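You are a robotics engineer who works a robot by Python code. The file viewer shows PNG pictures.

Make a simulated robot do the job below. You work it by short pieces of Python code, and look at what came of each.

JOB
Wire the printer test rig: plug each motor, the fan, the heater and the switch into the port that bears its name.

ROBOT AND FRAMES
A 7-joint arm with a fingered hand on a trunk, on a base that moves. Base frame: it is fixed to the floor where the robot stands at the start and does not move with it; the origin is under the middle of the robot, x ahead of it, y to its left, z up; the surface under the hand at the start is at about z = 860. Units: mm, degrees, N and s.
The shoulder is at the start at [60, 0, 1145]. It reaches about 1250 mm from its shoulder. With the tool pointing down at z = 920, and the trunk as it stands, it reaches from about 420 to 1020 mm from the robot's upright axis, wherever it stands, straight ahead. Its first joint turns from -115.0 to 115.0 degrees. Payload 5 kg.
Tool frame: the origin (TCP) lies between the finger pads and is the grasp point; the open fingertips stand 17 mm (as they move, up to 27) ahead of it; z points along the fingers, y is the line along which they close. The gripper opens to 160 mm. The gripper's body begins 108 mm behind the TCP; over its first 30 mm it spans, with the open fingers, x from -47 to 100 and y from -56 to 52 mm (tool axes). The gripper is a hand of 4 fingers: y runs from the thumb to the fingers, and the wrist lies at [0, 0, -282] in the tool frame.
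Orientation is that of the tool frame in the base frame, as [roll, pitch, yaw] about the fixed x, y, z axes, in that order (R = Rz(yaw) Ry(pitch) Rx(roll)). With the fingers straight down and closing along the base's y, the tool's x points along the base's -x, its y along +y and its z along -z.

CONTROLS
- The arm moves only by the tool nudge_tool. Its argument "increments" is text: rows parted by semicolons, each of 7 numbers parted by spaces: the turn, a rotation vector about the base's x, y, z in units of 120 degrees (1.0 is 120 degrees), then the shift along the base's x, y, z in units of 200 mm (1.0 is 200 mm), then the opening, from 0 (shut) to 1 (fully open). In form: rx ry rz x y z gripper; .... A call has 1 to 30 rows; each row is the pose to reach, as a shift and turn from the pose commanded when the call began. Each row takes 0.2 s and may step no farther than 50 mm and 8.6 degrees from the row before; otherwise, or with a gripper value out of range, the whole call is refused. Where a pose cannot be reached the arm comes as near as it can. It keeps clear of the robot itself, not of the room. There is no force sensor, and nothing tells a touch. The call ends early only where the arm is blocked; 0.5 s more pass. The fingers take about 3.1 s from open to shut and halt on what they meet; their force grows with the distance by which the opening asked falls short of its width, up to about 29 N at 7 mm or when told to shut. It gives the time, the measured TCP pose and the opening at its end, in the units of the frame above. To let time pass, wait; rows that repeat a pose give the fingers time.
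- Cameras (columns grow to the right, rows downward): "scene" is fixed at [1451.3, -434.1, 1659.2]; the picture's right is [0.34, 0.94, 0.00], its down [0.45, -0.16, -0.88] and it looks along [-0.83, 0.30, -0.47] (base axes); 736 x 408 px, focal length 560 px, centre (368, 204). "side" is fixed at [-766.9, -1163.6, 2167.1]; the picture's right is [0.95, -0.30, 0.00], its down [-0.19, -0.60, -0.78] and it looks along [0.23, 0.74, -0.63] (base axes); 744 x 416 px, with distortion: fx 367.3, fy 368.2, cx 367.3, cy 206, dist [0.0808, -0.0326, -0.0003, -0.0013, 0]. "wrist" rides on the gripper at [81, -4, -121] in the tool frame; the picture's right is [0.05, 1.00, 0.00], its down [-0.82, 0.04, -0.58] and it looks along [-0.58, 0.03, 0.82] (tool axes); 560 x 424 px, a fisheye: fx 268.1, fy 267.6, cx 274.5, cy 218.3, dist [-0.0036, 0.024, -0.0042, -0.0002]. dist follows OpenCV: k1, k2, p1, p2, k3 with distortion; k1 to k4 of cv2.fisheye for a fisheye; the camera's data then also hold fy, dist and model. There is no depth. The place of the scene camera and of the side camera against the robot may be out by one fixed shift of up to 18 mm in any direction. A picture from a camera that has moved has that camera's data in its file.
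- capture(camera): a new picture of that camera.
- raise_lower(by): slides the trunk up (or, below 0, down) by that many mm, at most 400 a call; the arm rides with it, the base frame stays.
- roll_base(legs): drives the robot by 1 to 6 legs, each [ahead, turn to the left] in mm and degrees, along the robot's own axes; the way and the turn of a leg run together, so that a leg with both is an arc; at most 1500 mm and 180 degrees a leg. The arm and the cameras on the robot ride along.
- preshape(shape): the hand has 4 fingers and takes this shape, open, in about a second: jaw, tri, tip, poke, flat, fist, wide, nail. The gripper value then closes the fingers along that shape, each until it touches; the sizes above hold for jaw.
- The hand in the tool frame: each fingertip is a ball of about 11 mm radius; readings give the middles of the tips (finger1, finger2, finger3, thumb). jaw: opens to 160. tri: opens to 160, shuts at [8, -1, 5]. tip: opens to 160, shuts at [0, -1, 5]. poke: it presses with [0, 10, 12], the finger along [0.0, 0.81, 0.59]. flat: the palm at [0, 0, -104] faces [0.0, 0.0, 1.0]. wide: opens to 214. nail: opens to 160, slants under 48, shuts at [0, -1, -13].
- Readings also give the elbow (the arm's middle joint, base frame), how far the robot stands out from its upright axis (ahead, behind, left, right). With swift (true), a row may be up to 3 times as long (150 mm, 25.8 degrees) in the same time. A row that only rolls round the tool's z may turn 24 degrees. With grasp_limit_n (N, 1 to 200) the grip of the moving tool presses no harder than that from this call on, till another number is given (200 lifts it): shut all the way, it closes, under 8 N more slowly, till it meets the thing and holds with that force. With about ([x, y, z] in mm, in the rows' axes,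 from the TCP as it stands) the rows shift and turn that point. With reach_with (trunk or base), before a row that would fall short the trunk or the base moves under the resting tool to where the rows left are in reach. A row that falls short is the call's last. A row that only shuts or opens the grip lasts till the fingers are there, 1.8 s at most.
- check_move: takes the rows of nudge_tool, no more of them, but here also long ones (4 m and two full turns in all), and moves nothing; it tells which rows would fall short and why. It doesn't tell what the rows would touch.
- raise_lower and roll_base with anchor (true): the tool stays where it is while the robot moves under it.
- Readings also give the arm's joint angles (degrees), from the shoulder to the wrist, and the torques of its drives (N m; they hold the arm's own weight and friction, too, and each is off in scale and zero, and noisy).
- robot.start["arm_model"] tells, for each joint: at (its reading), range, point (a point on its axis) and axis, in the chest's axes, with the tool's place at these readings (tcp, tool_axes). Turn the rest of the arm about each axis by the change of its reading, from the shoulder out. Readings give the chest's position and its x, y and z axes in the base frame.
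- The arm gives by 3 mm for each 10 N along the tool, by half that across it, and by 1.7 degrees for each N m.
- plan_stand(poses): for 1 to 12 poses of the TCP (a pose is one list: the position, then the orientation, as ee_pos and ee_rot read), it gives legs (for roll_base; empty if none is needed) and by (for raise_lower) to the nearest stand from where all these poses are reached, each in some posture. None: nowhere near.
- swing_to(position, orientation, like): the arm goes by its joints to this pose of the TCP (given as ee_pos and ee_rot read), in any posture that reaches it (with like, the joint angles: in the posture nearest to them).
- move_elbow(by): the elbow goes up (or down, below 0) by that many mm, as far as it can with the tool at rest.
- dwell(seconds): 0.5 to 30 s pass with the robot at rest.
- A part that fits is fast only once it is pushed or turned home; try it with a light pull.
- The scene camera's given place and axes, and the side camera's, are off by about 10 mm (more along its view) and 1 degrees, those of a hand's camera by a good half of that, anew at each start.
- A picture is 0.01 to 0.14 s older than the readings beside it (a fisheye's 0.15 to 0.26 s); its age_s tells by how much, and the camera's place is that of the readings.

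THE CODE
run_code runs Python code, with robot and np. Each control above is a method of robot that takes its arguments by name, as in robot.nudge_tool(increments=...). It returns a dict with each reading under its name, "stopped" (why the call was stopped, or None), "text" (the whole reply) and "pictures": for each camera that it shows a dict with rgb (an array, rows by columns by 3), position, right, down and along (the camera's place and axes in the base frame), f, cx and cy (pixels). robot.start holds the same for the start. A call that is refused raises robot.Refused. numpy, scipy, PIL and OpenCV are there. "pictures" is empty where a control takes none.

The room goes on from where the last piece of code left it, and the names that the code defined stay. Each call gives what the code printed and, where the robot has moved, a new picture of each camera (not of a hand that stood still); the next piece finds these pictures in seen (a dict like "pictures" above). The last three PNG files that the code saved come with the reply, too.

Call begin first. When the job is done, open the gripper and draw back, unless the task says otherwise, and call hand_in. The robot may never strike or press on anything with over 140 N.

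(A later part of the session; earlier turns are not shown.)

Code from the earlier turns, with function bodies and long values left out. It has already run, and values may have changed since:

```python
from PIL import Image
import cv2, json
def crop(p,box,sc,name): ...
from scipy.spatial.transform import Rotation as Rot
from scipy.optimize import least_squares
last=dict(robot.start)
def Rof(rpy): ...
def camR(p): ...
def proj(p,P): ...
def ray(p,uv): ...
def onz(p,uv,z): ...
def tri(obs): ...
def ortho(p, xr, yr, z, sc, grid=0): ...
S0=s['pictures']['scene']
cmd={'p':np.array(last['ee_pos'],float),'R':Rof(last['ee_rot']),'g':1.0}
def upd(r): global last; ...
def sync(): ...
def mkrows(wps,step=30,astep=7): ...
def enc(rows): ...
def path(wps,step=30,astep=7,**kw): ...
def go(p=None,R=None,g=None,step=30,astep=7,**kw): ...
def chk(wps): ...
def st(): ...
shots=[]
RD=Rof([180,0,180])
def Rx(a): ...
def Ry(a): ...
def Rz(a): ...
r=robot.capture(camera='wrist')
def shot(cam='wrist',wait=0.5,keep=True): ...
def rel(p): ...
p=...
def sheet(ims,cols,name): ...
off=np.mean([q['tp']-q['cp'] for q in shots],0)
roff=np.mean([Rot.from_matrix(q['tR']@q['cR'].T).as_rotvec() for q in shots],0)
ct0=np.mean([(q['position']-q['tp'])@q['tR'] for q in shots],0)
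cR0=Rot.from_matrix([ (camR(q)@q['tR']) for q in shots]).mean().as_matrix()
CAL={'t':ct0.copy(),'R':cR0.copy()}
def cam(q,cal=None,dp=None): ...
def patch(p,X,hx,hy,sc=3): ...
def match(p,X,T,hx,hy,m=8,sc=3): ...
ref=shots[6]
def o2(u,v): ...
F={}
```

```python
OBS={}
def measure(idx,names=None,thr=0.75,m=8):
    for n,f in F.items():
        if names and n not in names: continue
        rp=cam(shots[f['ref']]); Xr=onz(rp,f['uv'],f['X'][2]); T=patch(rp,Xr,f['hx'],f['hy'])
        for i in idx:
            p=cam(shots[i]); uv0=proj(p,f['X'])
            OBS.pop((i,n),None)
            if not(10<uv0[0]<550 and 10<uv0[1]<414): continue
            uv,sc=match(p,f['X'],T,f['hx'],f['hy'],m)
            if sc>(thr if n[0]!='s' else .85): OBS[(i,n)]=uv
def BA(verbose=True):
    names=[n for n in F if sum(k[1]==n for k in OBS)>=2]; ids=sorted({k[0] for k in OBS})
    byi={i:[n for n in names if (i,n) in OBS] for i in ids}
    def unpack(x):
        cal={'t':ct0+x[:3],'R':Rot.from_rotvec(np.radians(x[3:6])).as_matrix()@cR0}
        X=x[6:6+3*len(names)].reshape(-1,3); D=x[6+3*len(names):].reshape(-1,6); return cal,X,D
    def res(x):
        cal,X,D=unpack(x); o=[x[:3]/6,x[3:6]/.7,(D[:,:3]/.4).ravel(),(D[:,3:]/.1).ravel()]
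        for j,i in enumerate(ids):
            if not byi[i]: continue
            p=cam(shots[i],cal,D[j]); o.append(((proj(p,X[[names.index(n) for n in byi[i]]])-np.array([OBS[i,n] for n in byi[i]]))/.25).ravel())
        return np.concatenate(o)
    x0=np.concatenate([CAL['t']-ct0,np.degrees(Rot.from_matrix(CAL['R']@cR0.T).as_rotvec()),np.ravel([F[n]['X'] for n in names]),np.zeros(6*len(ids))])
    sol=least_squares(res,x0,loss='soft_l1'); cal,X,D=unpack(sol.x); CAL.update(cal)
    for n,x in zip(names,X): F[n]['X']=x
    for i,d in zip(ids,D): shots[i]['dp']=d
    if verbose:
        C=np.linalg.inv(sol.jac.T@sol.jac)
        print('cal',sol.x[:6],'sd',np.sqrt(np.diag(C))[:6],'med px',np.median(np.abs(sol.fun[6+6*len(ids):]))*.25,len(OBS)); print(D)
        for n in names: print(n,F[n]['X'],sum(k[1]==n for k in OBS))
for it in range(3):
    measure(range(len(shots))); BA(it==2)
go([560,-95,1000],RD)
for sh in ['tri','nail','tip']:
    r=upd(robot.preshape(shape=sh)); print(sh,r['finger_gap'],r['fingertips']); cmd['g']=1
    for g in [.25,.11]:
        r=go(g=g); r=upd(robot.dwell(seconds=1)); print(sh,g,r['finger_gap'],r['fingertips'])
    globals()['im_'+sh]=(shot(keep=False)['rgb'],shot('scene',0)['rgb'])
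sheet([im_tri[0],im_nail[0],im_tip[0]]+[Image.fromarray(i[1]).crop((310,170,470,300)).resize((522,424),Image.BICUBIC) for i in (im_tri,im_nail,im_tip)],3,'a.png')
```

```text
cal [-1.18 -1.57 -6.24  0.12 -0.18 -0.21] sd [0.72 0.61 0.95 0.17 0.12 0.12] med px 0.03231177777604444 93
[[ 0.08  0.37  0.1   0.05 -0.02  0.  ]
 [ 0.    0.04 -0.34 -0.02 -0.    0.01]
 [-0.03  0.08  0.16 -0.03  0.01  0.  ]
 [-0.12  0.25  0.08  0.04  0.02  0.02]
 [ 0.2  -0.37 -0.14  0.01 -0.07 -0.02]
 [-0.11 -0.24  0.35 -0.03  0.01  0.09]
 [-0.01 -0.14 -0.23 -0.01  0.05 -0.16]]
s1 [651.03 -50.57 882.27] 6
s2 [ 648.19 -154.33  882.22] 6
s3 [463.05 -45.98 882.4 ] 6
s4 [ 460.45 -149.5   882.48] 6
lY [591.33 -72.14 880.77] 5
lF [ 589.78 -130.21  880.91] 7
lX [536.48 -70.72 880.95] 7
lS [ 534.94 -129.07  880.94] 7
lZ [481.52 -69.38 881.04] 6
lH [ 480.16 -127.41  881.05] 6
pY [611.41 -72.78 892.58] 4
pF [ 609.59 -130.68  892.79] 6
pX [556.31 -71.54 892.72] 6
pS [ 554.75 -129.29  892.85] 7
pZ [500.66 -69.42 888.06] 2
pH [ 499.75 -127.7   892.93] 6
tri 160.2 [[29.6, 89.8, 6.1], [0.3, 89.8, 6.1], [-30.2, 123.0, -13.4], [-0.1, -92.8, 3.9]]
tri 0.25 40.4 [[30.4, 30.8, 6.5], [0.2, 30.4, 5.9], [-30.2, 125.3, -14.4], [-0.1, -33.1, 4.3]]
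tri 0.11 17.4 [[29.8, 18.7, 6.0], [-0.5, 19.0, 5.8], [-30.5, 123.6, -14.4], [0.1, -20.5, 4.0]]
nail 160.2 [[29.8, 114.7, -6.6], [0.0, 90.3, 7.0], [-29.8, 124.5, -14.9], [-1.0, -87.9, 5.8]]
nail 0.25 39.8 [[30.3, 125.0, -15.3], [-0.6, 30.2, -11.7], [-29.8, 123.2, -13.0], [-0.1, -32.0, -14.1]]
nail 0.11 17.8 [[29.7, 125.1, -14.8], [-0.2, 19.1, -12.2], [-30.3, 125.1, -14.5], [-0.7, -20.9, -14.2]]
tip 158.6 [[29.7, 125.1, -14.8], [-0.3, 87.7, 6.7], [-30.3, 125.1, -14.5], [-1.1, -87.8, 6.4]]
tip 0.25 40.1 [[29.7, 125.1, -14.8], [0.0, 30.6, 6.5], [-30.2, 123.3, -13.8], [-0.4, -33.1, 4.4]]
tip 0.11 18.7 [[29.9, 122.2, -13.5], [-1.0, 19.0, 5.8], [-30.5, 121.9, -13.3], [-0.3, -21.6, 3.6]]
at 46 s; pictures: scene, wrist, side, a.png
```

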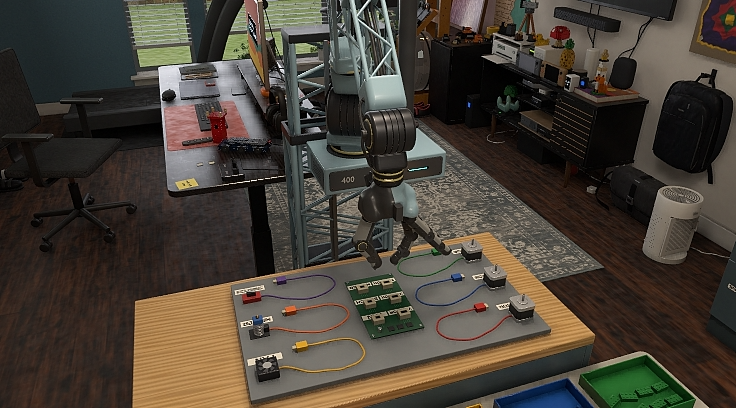

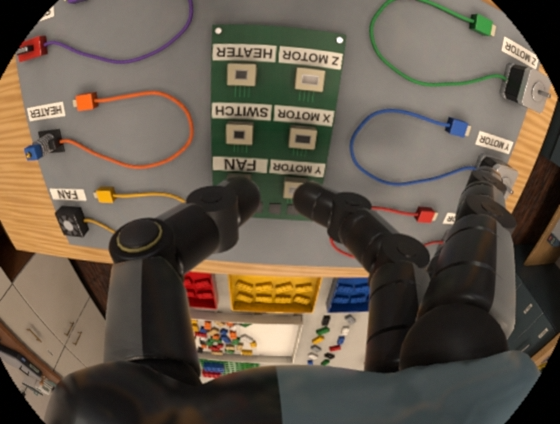

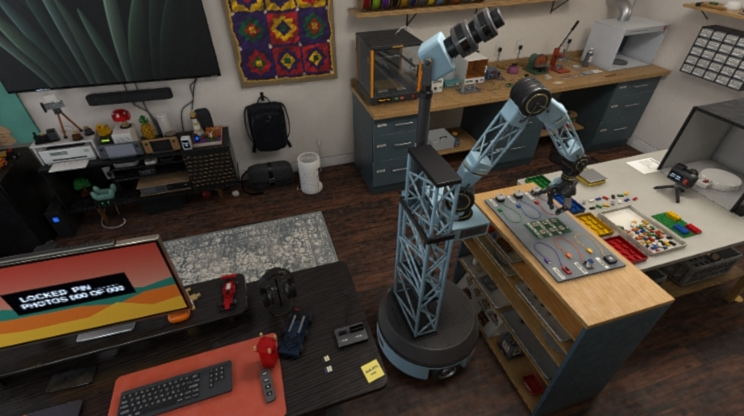

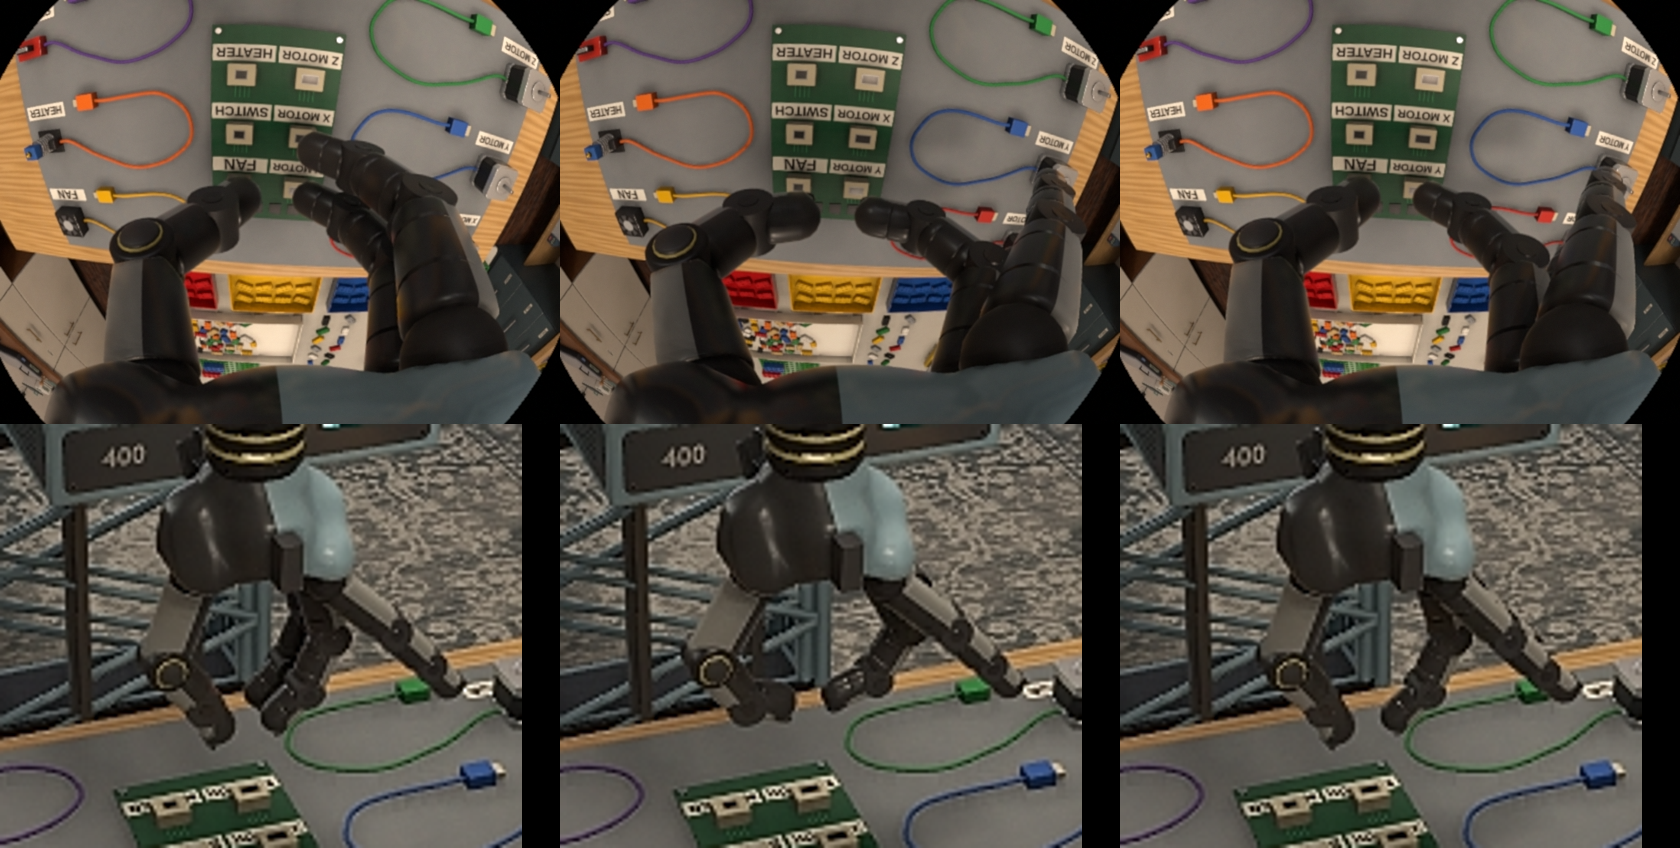

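```python
YAW=-1.45
def Rtool(n,u,a,roll=0):
    n=np.array(n,float);u=np.array(u,float);a=np.radians(a)
    z=-np.cos(a)*u+np.sin(a)*n; x=np.sin(a)*u+np.cos(a)*n; y=np.cross(z,x)
    R=np.stack([x,y,z],1)
    if roll:
        # lift the finger side (+y) toward u
        ax=np.cross(y,u); R=Rot.from_rotvec(ax/np.linalg.norm(ax)*np.radians(roll)).as_matrix()@R
    return R
ex=Rz(YAW)@[1,0,0]; ey=Rz(YAW)@[0,1,0]; ez=np.array([0,0,1.])
def Rpick(side,a=45,roll=0): return Rtool(side*ey,ez,a,roll)
def Rins(a=45): return Rtool(-ez,-ex,a)
def chk(wps):
    r=robot.check_move(increments=enc([(np.array(p,float),R,cmd['g']) for p,R in wps])); print(r['text'].replace('\n',' | ')); return r
for nm,P,R in [('G',[408,100,885],Rpick(1)),('R',[640,100,885],Rpick(1)),('P',[398,-295,885],Rpick(-1)),('Y',[630,-295,885],Rpick(-1)),('iZ',[500,-70,905],Rins()),('iF',[610,-130,905],Rins())]:
    print(nm); chk([(np.array(P)+[0,0,60],R),(P,R)])
```

```text
G
every row is in reach | fingertips at the last pose, as now bent (base frame): [[531.0, 109.0, 915.0], [427.0, 104.0, 881.0], [530.0, 66.0, 873.0], [386.0, 103.0, 882.0]]
R
every row is in reach | fingertips at the last pose, as now bent (base frame): [[763.0, 109.0, 915.0], [659.0, 104.0, 881.0], [762.0, 66.0, 873.0], [618.0, 103.0, 882.0]]
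P
every row is in reach | fingertips at the last pose, as now bent (base frame): [[276.0, -304.0, 915.0], [379.0, -299.0, 881.0], [277.0, -262.0, 873.0], [420.0, -299.0, 882.0]]
Y
every row is in reach | fingertips at the last pose, as now bent (base frame): [[508.0, -304.0, 915.0], [611.0, -299.0, 881.0], [509.0, -262.0, 873.0], [652.0, -299.0, 882.0]]
iZ
would fall short: row 1, 2 (row 1: joint 4 at its end (1 is at the shoulder); short by 31.0 mm and 19.0 degrees; the last pose is in reach with the trunk moved by 250.0 mm; with reach_with the robot looks for a place from which the rows are in reach) | fingertips at the last pose, as now bent (base frame): [[473.0, 53.0, 893.0], [505.0, -51.0, 901.0], [516.0, 51.0, 935.0], [503.0, -92.0, 902.0]]
iF
every row is in reach | fingertips at the last pose, as now bent (base frame): [[583.0, -7.0, 893.0], [615.0, -111.0, 901.0], [626.0, -9.0, 935.0], [613.0, -152.0, 902.0]]
at 46 s; pictures: scene, wrist, side
```

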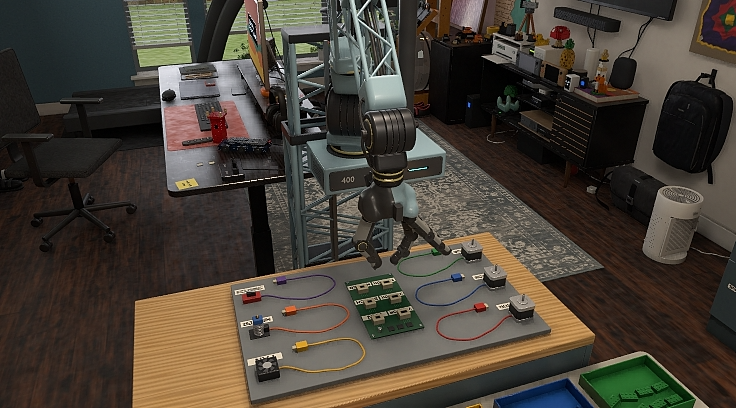

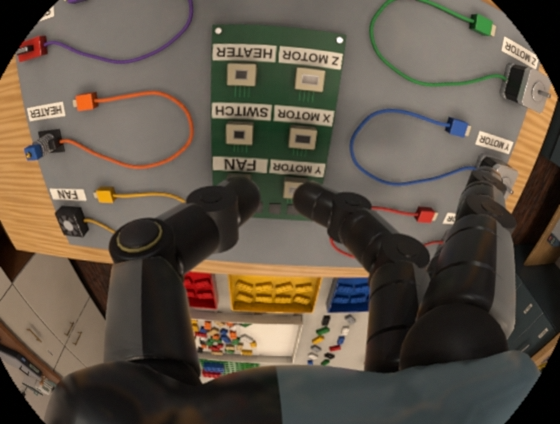

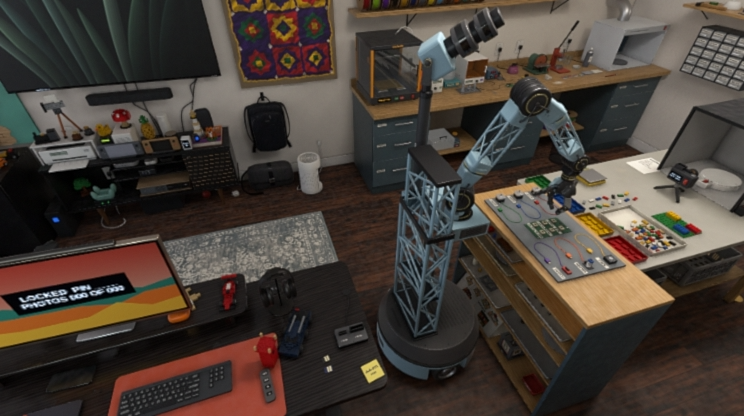

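```python
r=upd(robot.raise_lower(by=300)); cmd['p']=cmd['p']+[0,0,300]; st(); print(r['chest position'])
go([560,-95,1030],RD,.25); st()
for nm,P,R in [('G',[408,100,885],Rpick(1)),('R',[640,100,885],Rpick(1)),('P',[398,-295,885],Rpick(-1)),('Y',[630,-295,885],Rpick(-1)),('iZ',[500,-70,905],Rins()),('iF',[610,-130,905],Rins())]:
    print(nm); r=robot.check_move(increments=enc([(np.array(P)+[0,0,80.],R,.25),(np.array(P,float),R,.25)])); print(r['text'].split('\n')[0])
n0=len(shots)
for P,R in [([600,-100,960],Rins(55)),([540,-100,1000],Rpick(1,30)),([525,100,940],Rpick(1,40))]:
    go(P,R); p=shot(); st()
sheet([q['rgb'] for q in shots[n0:]],3,'a.png')
```

```text
t 50.2 pos [560.7, -95.9, 1300.8] rot [-179.8, 0.0, 179.9] err [ 0.7 -0.9  0.8] [-0.2  0.  -0.1] gap 18.7 q [28.3, 17.5, 20.1, 124.1, -9.7, 39.9, -91.6]
[0.1, -0.5, 1444.6]
t 53.0 pos [560.3, -94.3, 1032.3] rot [-179.8, 0.0, 179.9] err [0.3 0.7 2.3] [-0.2  0.  -0.1] gap 38.1 q [15.3, 46.0, 5.4, 124.4, -23.4, 10.5, -78.6]
G
every row is in reach
R
every row is in reach
P
every row is in reach
Y
every row is in reach
iZ
every row is in reach
iF
every row is in reach
t 56.0 pos [600.4, -100.8, 960.5] rot [179.9, 35.1, 178.5] err [ 0.4 -0.8  0.5] [ 0.08 -0.1   0.01] gap 38.2 q [5.4, 61.5, -8.3, 132.7, -13.7, -50.1, -83.4]
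t 60.2 pos [539.2, -100.6, 1000.7] rot [179.9, -29.9, 88.8] err [-0.8 -0.6  0.7] [-0.1  -0.08  0.2 ] gap 38.2 q [50.0, 59.6, 26.7, 117.9, 6.4, 21.9, -37.6]
t 62.6 pos [525.9, 100.4, 940.4] rot [-179.9, -40.0, 88.3] err [0.9 0.4 0.4] [ 0.    0.08 -0.19] gap 38.2 q [44.6, 75.3, 35.2, 121.0, 9.5, 7.4, -36.1]
at 63 s; pictures: scene, wrist, side, a.png
```

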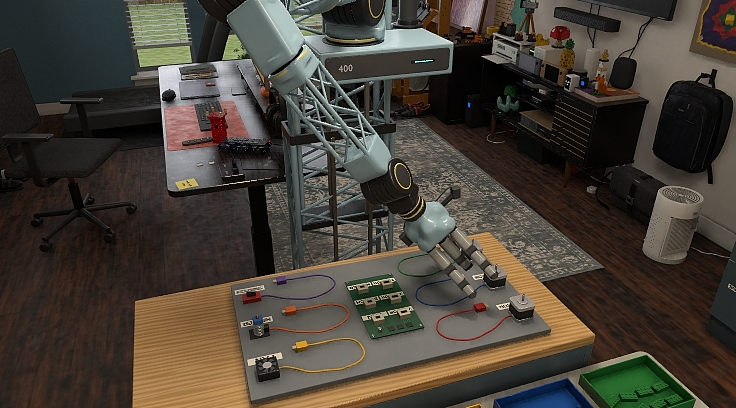

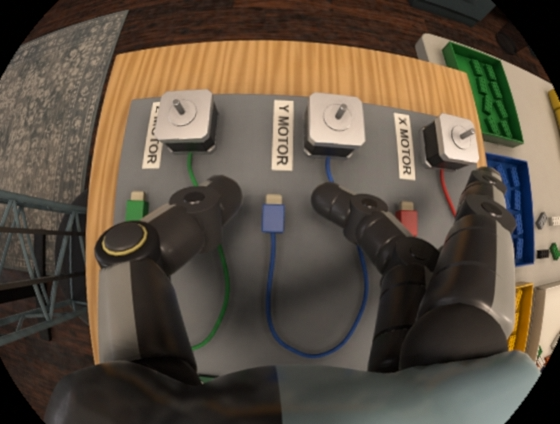

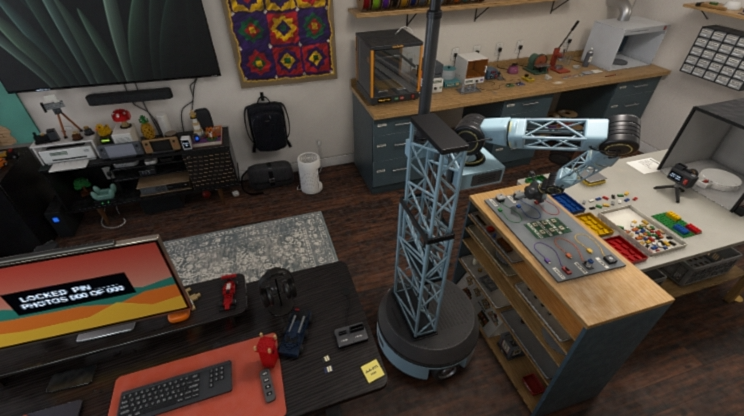

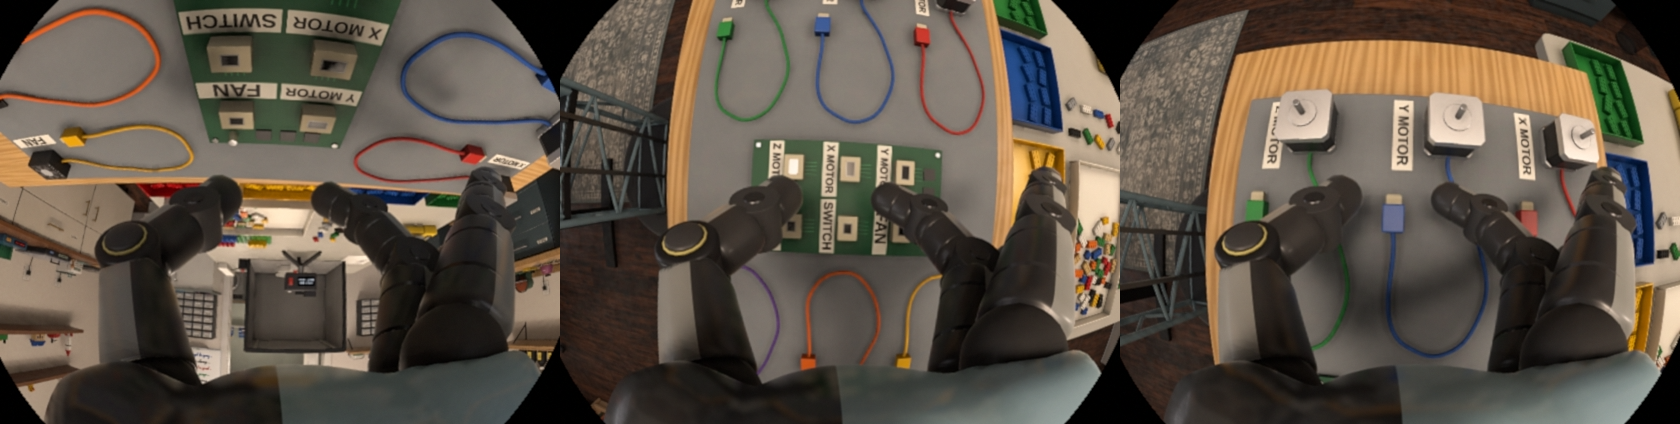

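```python
n1=len(shots)
for P,R in [([635,100,945],Rpick(1,40)),([420,100,945],Rpick(1,40)),([520,20,1000],Rpick(1,10)),([570,30,955],Rins(55)),([530,-100,945],Rins(55)),([570,-260,965],Rins(55)),([520,-230,1000],Rpick(-1,10)),([512,-295,945],Rpick(-1,40)),([625,-295,945],Rpick(-1,40)),([400,-295,945],Rpick(-1,40))]:
    r=go(P,R)
    if r.get('stopped'): break
    p=shot(); st()
sheet([q['rgb'] for q in shots[n1:n1+6]],3,'a.png')
sheet([q['rgb'] for q in shots[n1+6:]],2,'b.png')
```

```text
t 64.5 pos [635.7, 100.8, 945.9] rot [-179.9, -40.0, 88.3] err [0.7 0.8 0.9] [ 0.    0.08 -0.19] gap 38.2 q [37.1, 74.1, 34.2, 106.9, 14.0, 18.5, -34.2]
t 66.9 pos [420.7, 100.1, 944.6] rot [-179.9, -40.0, 88.3] err [ 0.7  0.1 -0.4] [ 0.    0.08 -0.19] gap 38.2 q [51.2, 77.2, 33.6, 133.2, 7.5, -2.8, -41.2]
t 69.1 pos [520.4, 20.4, 1002.4] rot [-180.0, -10.1, 88.6] err [0.4 0.4 2.4] [ 0.1  -0.    0.05] gap 38.6 q [14.9, 50.1, 12.1, 129.6, 22.0, 2.0, -27.6]
t 73.1 pos [570.1, 29.7, 955.9] rot [-180.0, 34.8, 178.3] err [ 0.1 -0.3  0.9] [ 0.01  0.2  -0.25] gap 38.6 q [-21.7, 64.4, -14.4, 136.7, -1.5, -53.4, -67.8]
t 75.1 pos [530.4, -99.5, 943.9] rot [-180.0, 34.7, 178.3] err [ 0.4  0.5 -1.1] [ 0.01  0.3  -0.25] gap 38.6 q [-9.0, 69.9, -22.0, 138.7, -16.9, -64.3, -68.2]
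t 77.3 pos [571.5, -261.0, 965.9] rot [-180.0, 34.8, 178.3] err [ 1.5 -1.   0.9] [ 0.01  0.2  -0.25] gap 38.6 q [4.7, 67.7, -31.5, 128.1, -38.5, -59.3, -62.8]
t 81.3 pos [521.7, -230.7, 1001.4] rot [-179.9, -10.2, -91.7] err [ 1.7 -0.7  1.4] [-0.2  -0.09 -0.23] gap 38.6 q [-23.2, 69.6, -51.2, 124.7, -84.8, -36.9, -95.2]
t 83.3 pos [513.5, -294.7, 945.4] rot [-179.8, -40.0, -91.7] err [1.5 0.3 0.4] [-0.   -0.15 -0.12] gap 38.6 q [-34.3, 87.3, -49.7, 120.8, -66.4, -14.6, -93.2]
t 85.9 pos [626.0, -295.3, 944.9] rot [-179.8, -40.0, -91.7] err [ 1.  -0.3 -0.1] [-0.   -0.15 -0.12] gap 38.6 q [-8.0, 69.5, -22.8, 106.0, -70.9, 19.8, -109.1]
t 88.8 pos [400.1, -294.9, 944.8] rot [-179.8, -40.1, -91.6] err [ 0.1  0.1 -0.2] [-0.1  -0.15 -0.02] gap 38.6 q [-44.6, 100.3, -52.5, 133.5, -46.9, -32.4, -102.1]
at 89 s; pictures: scene, wrist, side, a.png, b.png
```

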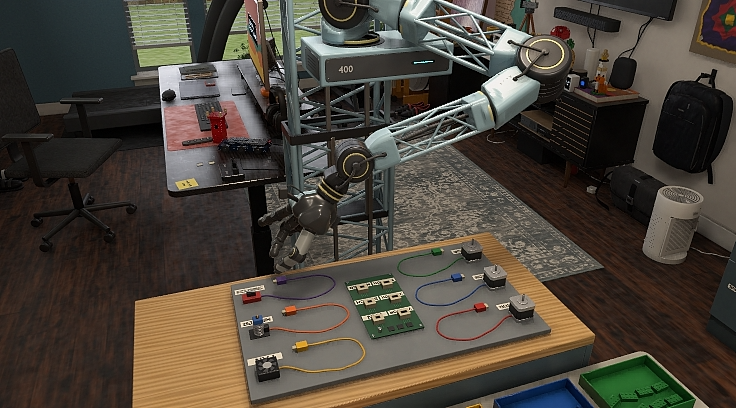

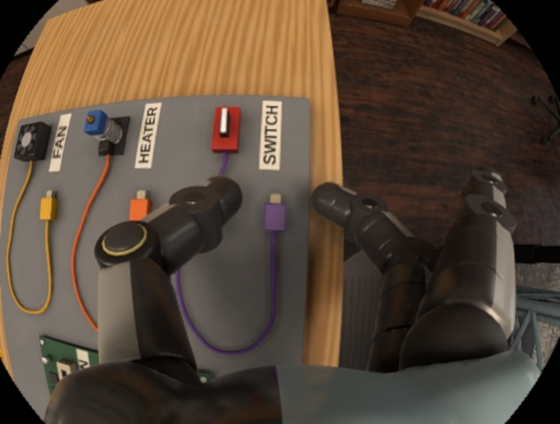

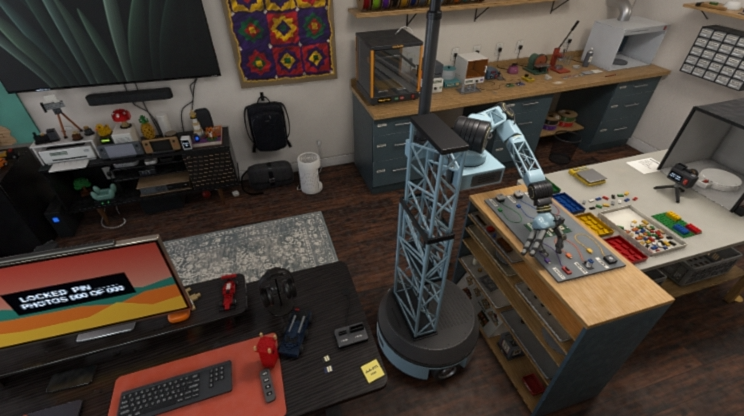

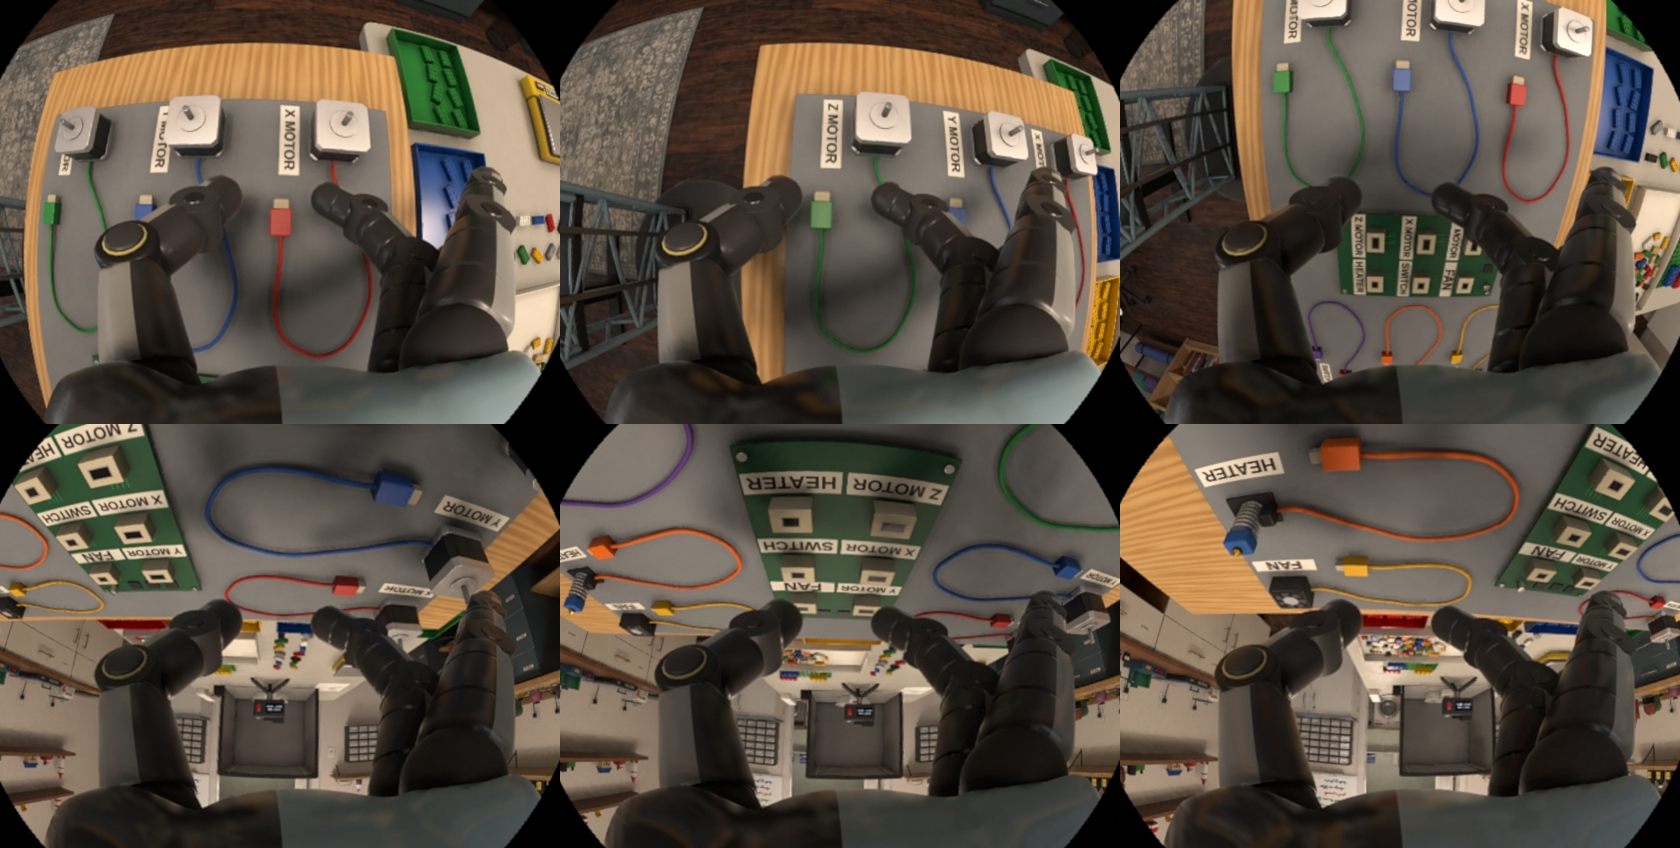

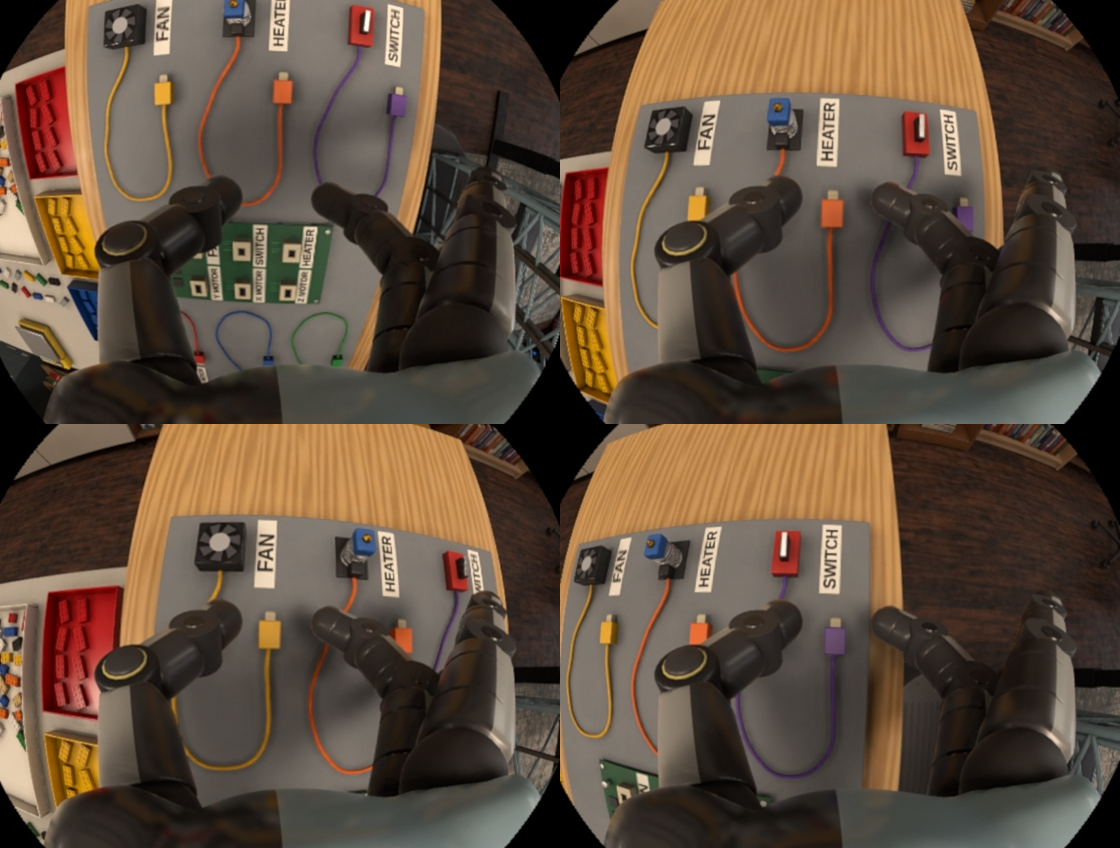

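```python
print(n0,n1,len(shots))
for n,(i,uv) in dict(mY=(9,(283,135)),mX=(10,(290,141)),mZ=(11,(271,134)),mH=(17,(268,133)),mF=(18,(266,130)),mS=(19,(270,135))).items():
    F[n]=dict(uv=np.array(uv,float),ref=i,hx=10,hy=34,X=onz(cam(shots[i]),uv,873))
F['pZ']['uv']=proj(cam(shots[3]),[501.3,-70,892.8]);F['pZ']['ref']=3;F['pZ']['X']=np.array([501.3,-70,892.8])
for it in range(3):
    measure(range(len(shots)),thr=.85); BA(it==2)
ims=[]
for i,c in [(9,(273,210)),(17,(272,210)),(13,(395,65)),(15,(218,30)),(13,(346,162)),(15,(234,143))]:
    ims.append(Image.fromarray(shots[i]['rgb']).crop((c[0]-35,c[1]-30,c[0]+35,c[1]+30)).resize((560,480),Image.BICUBIC))
sheet(ims,3,'a.png')
```

```text
7 10 20
cal [-1.27 -1.41 -6.83  0.08 -0.03 -0.24] sd [0.33 0.31 0.34 0.07 0.06 0.06] med px 0.043590568173456745 191
[[ 0.06  0.78 -0.13  0.01 -0.02  0.01]
 [-0.11  0.29 -0.7   0.02 -0.    0.03]
 [ 0.04  0.4  -0.17  0.06 -0.02  0.02]
 [-0.47  0.35 -0.1   0.1   0.02  0.05]
 [-0.19 -0.45 -0.29  0.09 -0.    0.01]
 [ 0.06 -0.14  0.11 -0.01 -0.03  0.1 ]
 [-0.31  0.17 -0.39  0.03  0.09 -0.19]
 [ 0.31 -0.52  0.23 -0.08 -0.02 -0.05]
 [ 0.22 -1.1   0.03 -0.06 -0.04  0.13]
 [ 0.37  0.09  0.15  0.02 -0.02 -0.07]
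 [-0.33 -0.09 -0.06 -0.01  0.02  0.02]
 [-0.19 -0.03 -0.11 -0.01  0.03  0.01]
 [-0.03  0.19  1.22 -0.04 -0.06  0.11]
 [-0.12 -0.21  0.34 -0.02  0.07 -0.1 ]
 [-0.19 -0.04 -0.54  0.01  0.02 -0.13]
 [ 0.27 -0.4   0.89  0.    0.07 -0.18]
 [ 0.04 -0.1   0.07 -0.03  0.02 -0.05]
 [ 0.56  0.28  0.05  0.01 -0.05  0.02]
 [ 0.09 -0.29 -0.01 -0.02 -0.02  0.01]
 [ 0.03  0.44  0.13  0.02 -0.03  0.03]]
s1 [651.03 -50.84 882.34] 8
s2 [ 648.08 -154.6   882.29] 9
s3 [462.97 -45.91 882.55] 8
s4 [ 460.17 -149.57  882.63] 10
lY [591.21 -72.23 880.96] 9
lF [ 589.67 -130.41  880.93] 12
lX [536.39 -70.75 880.97] 12
lS [ 534.76 -129.17  880.94] 14
lZ [481.39 -69.34 881.08] 7
lH [ 479.89 -127.45  880.96] 9
pY [611.29 -72.96 892.9 ] 8
pF [ 609.52 -130.87  892.83] 10
pX [556.2  -71.64 892.86] 10
pS [ 554.61 -129.36  892.88] 14
pZ [501.22 -70.18 892.92] 7
pH [ 499.53 -127.7   892.85] 11
mY [532.9  168.53 874.73] 7
mX [648.33 164.56 874.76] 5
mH [ 518.07 -366.17  875.57] 8
mF [ 632.3  -369.85  875.4 ] 8
mS [ 403.71 -364.39  875.05] 4
at 89 s; pictures: a.png
```

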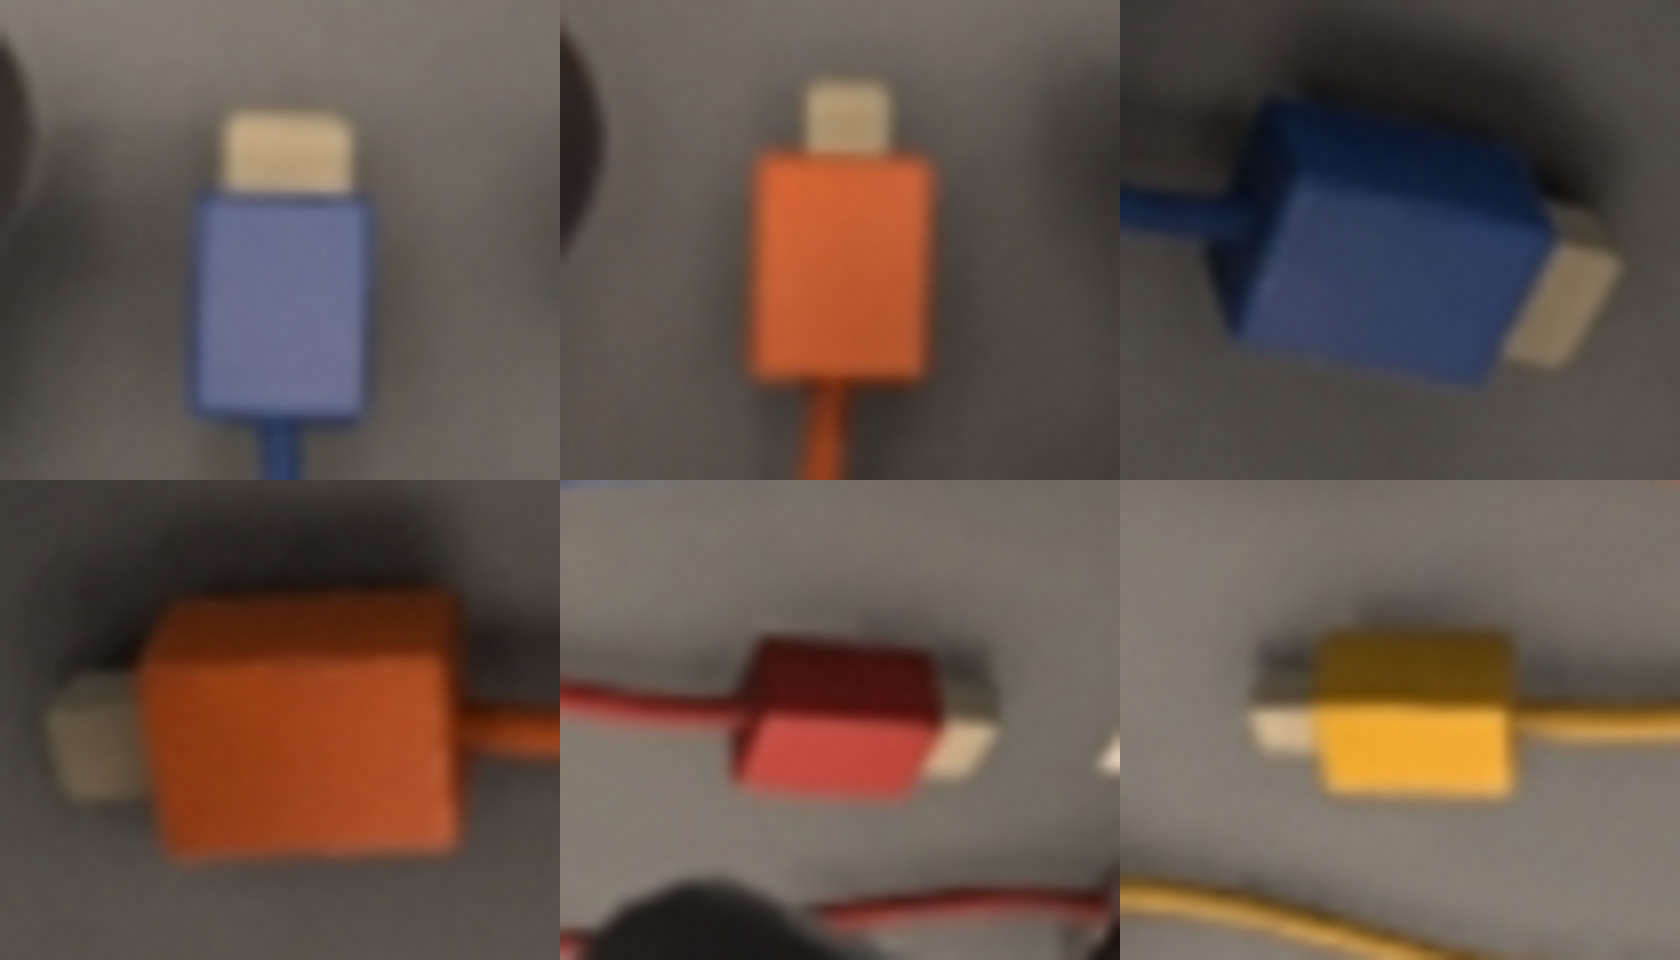

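```python
def cu(i,c,uv,o): return (cam(shots[i]),(np.array(uv,float)-o)/8+np.array(c)-[35,30]-.5)
A=lambda uv:cu(9,(273,210),uv,[0,0]); B=lambda uv:cu(13,(395,65),uv,[1120,0])
for a,b in [((196,196),(1556,238)),((374,197),(1482,388)),((368,422),(1232,340)),((191,419),(1298,172)),((224,110),(1624,262)),((354,112),(1556,372))]:
    print(tri([A(a),B(b)]))
print(onz(*B((1268,92)),875))
A=lambda uv:cu(17,(272,210),uv,[560,0]); B=lambda uv:cu(15,(218,30),uv,[0,480])
for a,b in [((755,154),(172,862)),((935,155),(140,664)),((929,383),(448,652)),((751,381),(460,850)),((807,80),(66,803)),((892,81),(44,704))]:
    print(tri([A(a),B(b)]))
print(onz(*B((456,584)),875))
PL={'green':(11,[407,105]),'blue':(9,[522,103]),'red':(10,[637,100]),'purple':(19,[402,-296]),'orange':(17,[516,-298]),'yellow':(18,[631,-301])}
sheet([ortho(cam(shots[i]),(c[0]-20,c[0]+20),(c[1]-28,c[1]+28),887,10,10) for n,(i,c) in PL.items()],3,'a.png')
```

```text
(array([516.28, 106.63, 886.5 ]), [array([0.08, 0.11]), array([ 0.17, -0.03])])
(array([533.15, 107.21, 885.36]), [array([-0.18, -0.27]), array([-0.37,  0.08])])
(array([532.7 ,  85.61, 885.36]), [array([-0.18, -0.32]), array([-0.43,  0.11])])
(array([515.88,  85.67, 885.52]), [array([-0.15, -0.25]), array([-0.37,  0.09])])
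(array([519.03, 115.29, 883.27]), [array([0.33, 0.47]), array([ 0.69, -0.12])])
(array([531.83, 115.27, 882.44]), [array([0.43, 0.65]), array([ 0.9 , -0.16])])
[515.81  86.06 875.  ]
(array([ 522.85, -306.03,  886.04]), [array([-0.05,  0.19]), array([-0.25, -0.01])])
(array([ 505.28, -305.81,  885.81]), [array([-0.2 ,  0.71]), array([-1.05, -0.04])])
(array([ 505.62, -283.82,  886.62]), [array([-0.01,  0.06]), array([-0.08, -0.01])])
(array([ 522.82, -284.06,  886.57]), [array([ 0.05, -0.26]), array([0.35, 0.03])])
(array([ 517.88, -313.83,  883.9 ]), [array([-0.08,  0.28]), array([-0.39, -0.01])])
(array([ 509.38, -313.99,  883.  ]), [array([-0.1 ,  0.32]), array([-0.47, -0.01])])
[ 505.97 -284.6   875.  ]
at 89 s; pictures: a.png
```

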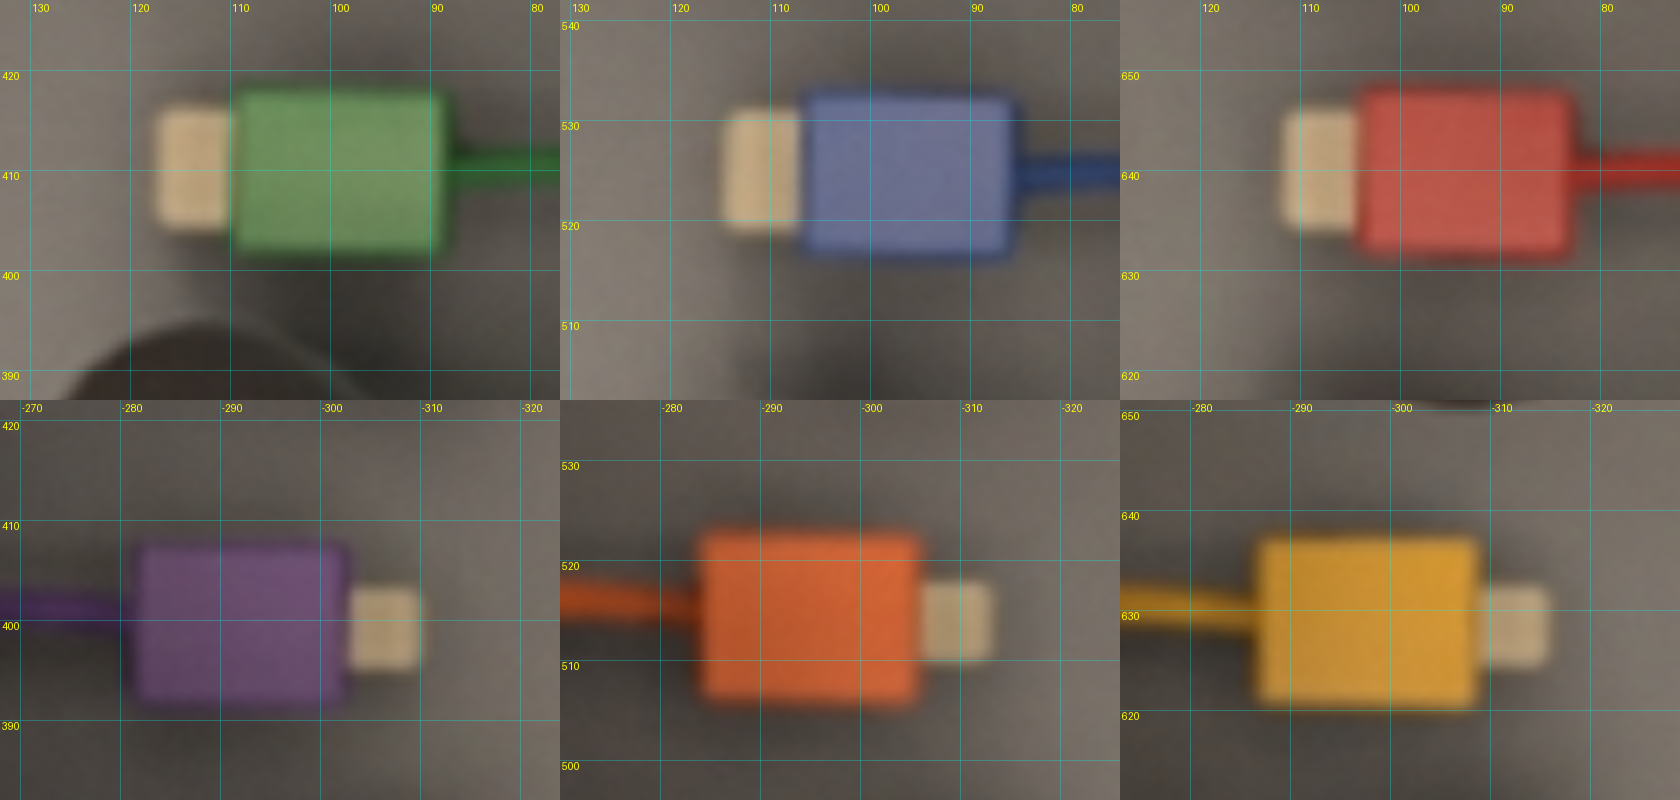

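```python
go([450,-260,1050],Rpick(-1,20)); go([620,-200,1150],RD); st()
Rv=np.stack([S0['along'],S0['right'],S0['down']],1); Rv=Rot.from_matrix(Rv).as_matrix()
Pv=S0['position']+470*S0['along']+0*S0['down']
r=robot.check_move(increments=enc([(Pv,Rv,.25)])); print(Pv,r['text'].split('\n')[0])
if 'every row' in r['text']:
    go(Pv,Rv,.11,step=40); st()
    a=shot('scene',1); wa=shot(wait=0,keep=False); print(last['fingertips'])
    upd(robot.preshape(shape='nail')); cmd['g']=1; go(g=.11); b=shot('scene',1.5); wb=shot(wait=0,keep=False); print(last['fingertips'])
    sheet([Image.fromarray(i['rgb']).crop((268,90,548,260)).resize((1400,850),Image.BICUBIC) for i in (a,b)],1,'a.png')
```

```text
t 93.7 pos [620.2, -198.9, 1149.5] rot [180.0, -0.2, -179.9] err [ 0.2  1.1 -0.5] [-0.   0.2  0.1] gap 38.6 q [-30.8, 69.6, -72.5, 113.9, -103.1, -66.5, 12.6]
[1061.95 -293.71 1436.42] every row is in reach
t 97.0 pos [1061.5, -293.1, 1434.3] rot [-179.8, 27.9, 160.2] err [-0.45  0.61 -2.12] [-0.03  0.43 -0.07] gap 16.6 q [-1.0, 71.9, -80.6, 34.2, -101.5, -72.6, 76.1]
[[30.1, 123.0, -12.6], [0.3, 19.1, 5.4], [-29.3, 123.1, -13.1], [-0.3, -21.2, 4.9]]
[[29.5, 124.2, -15.1], [0.2, 19.4, -12.2], [-29.8, 125.4, -14.9], [0.4, -22.2, -14.3]]
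at 105 s; pictures: scene, wrist, side, a.png
```

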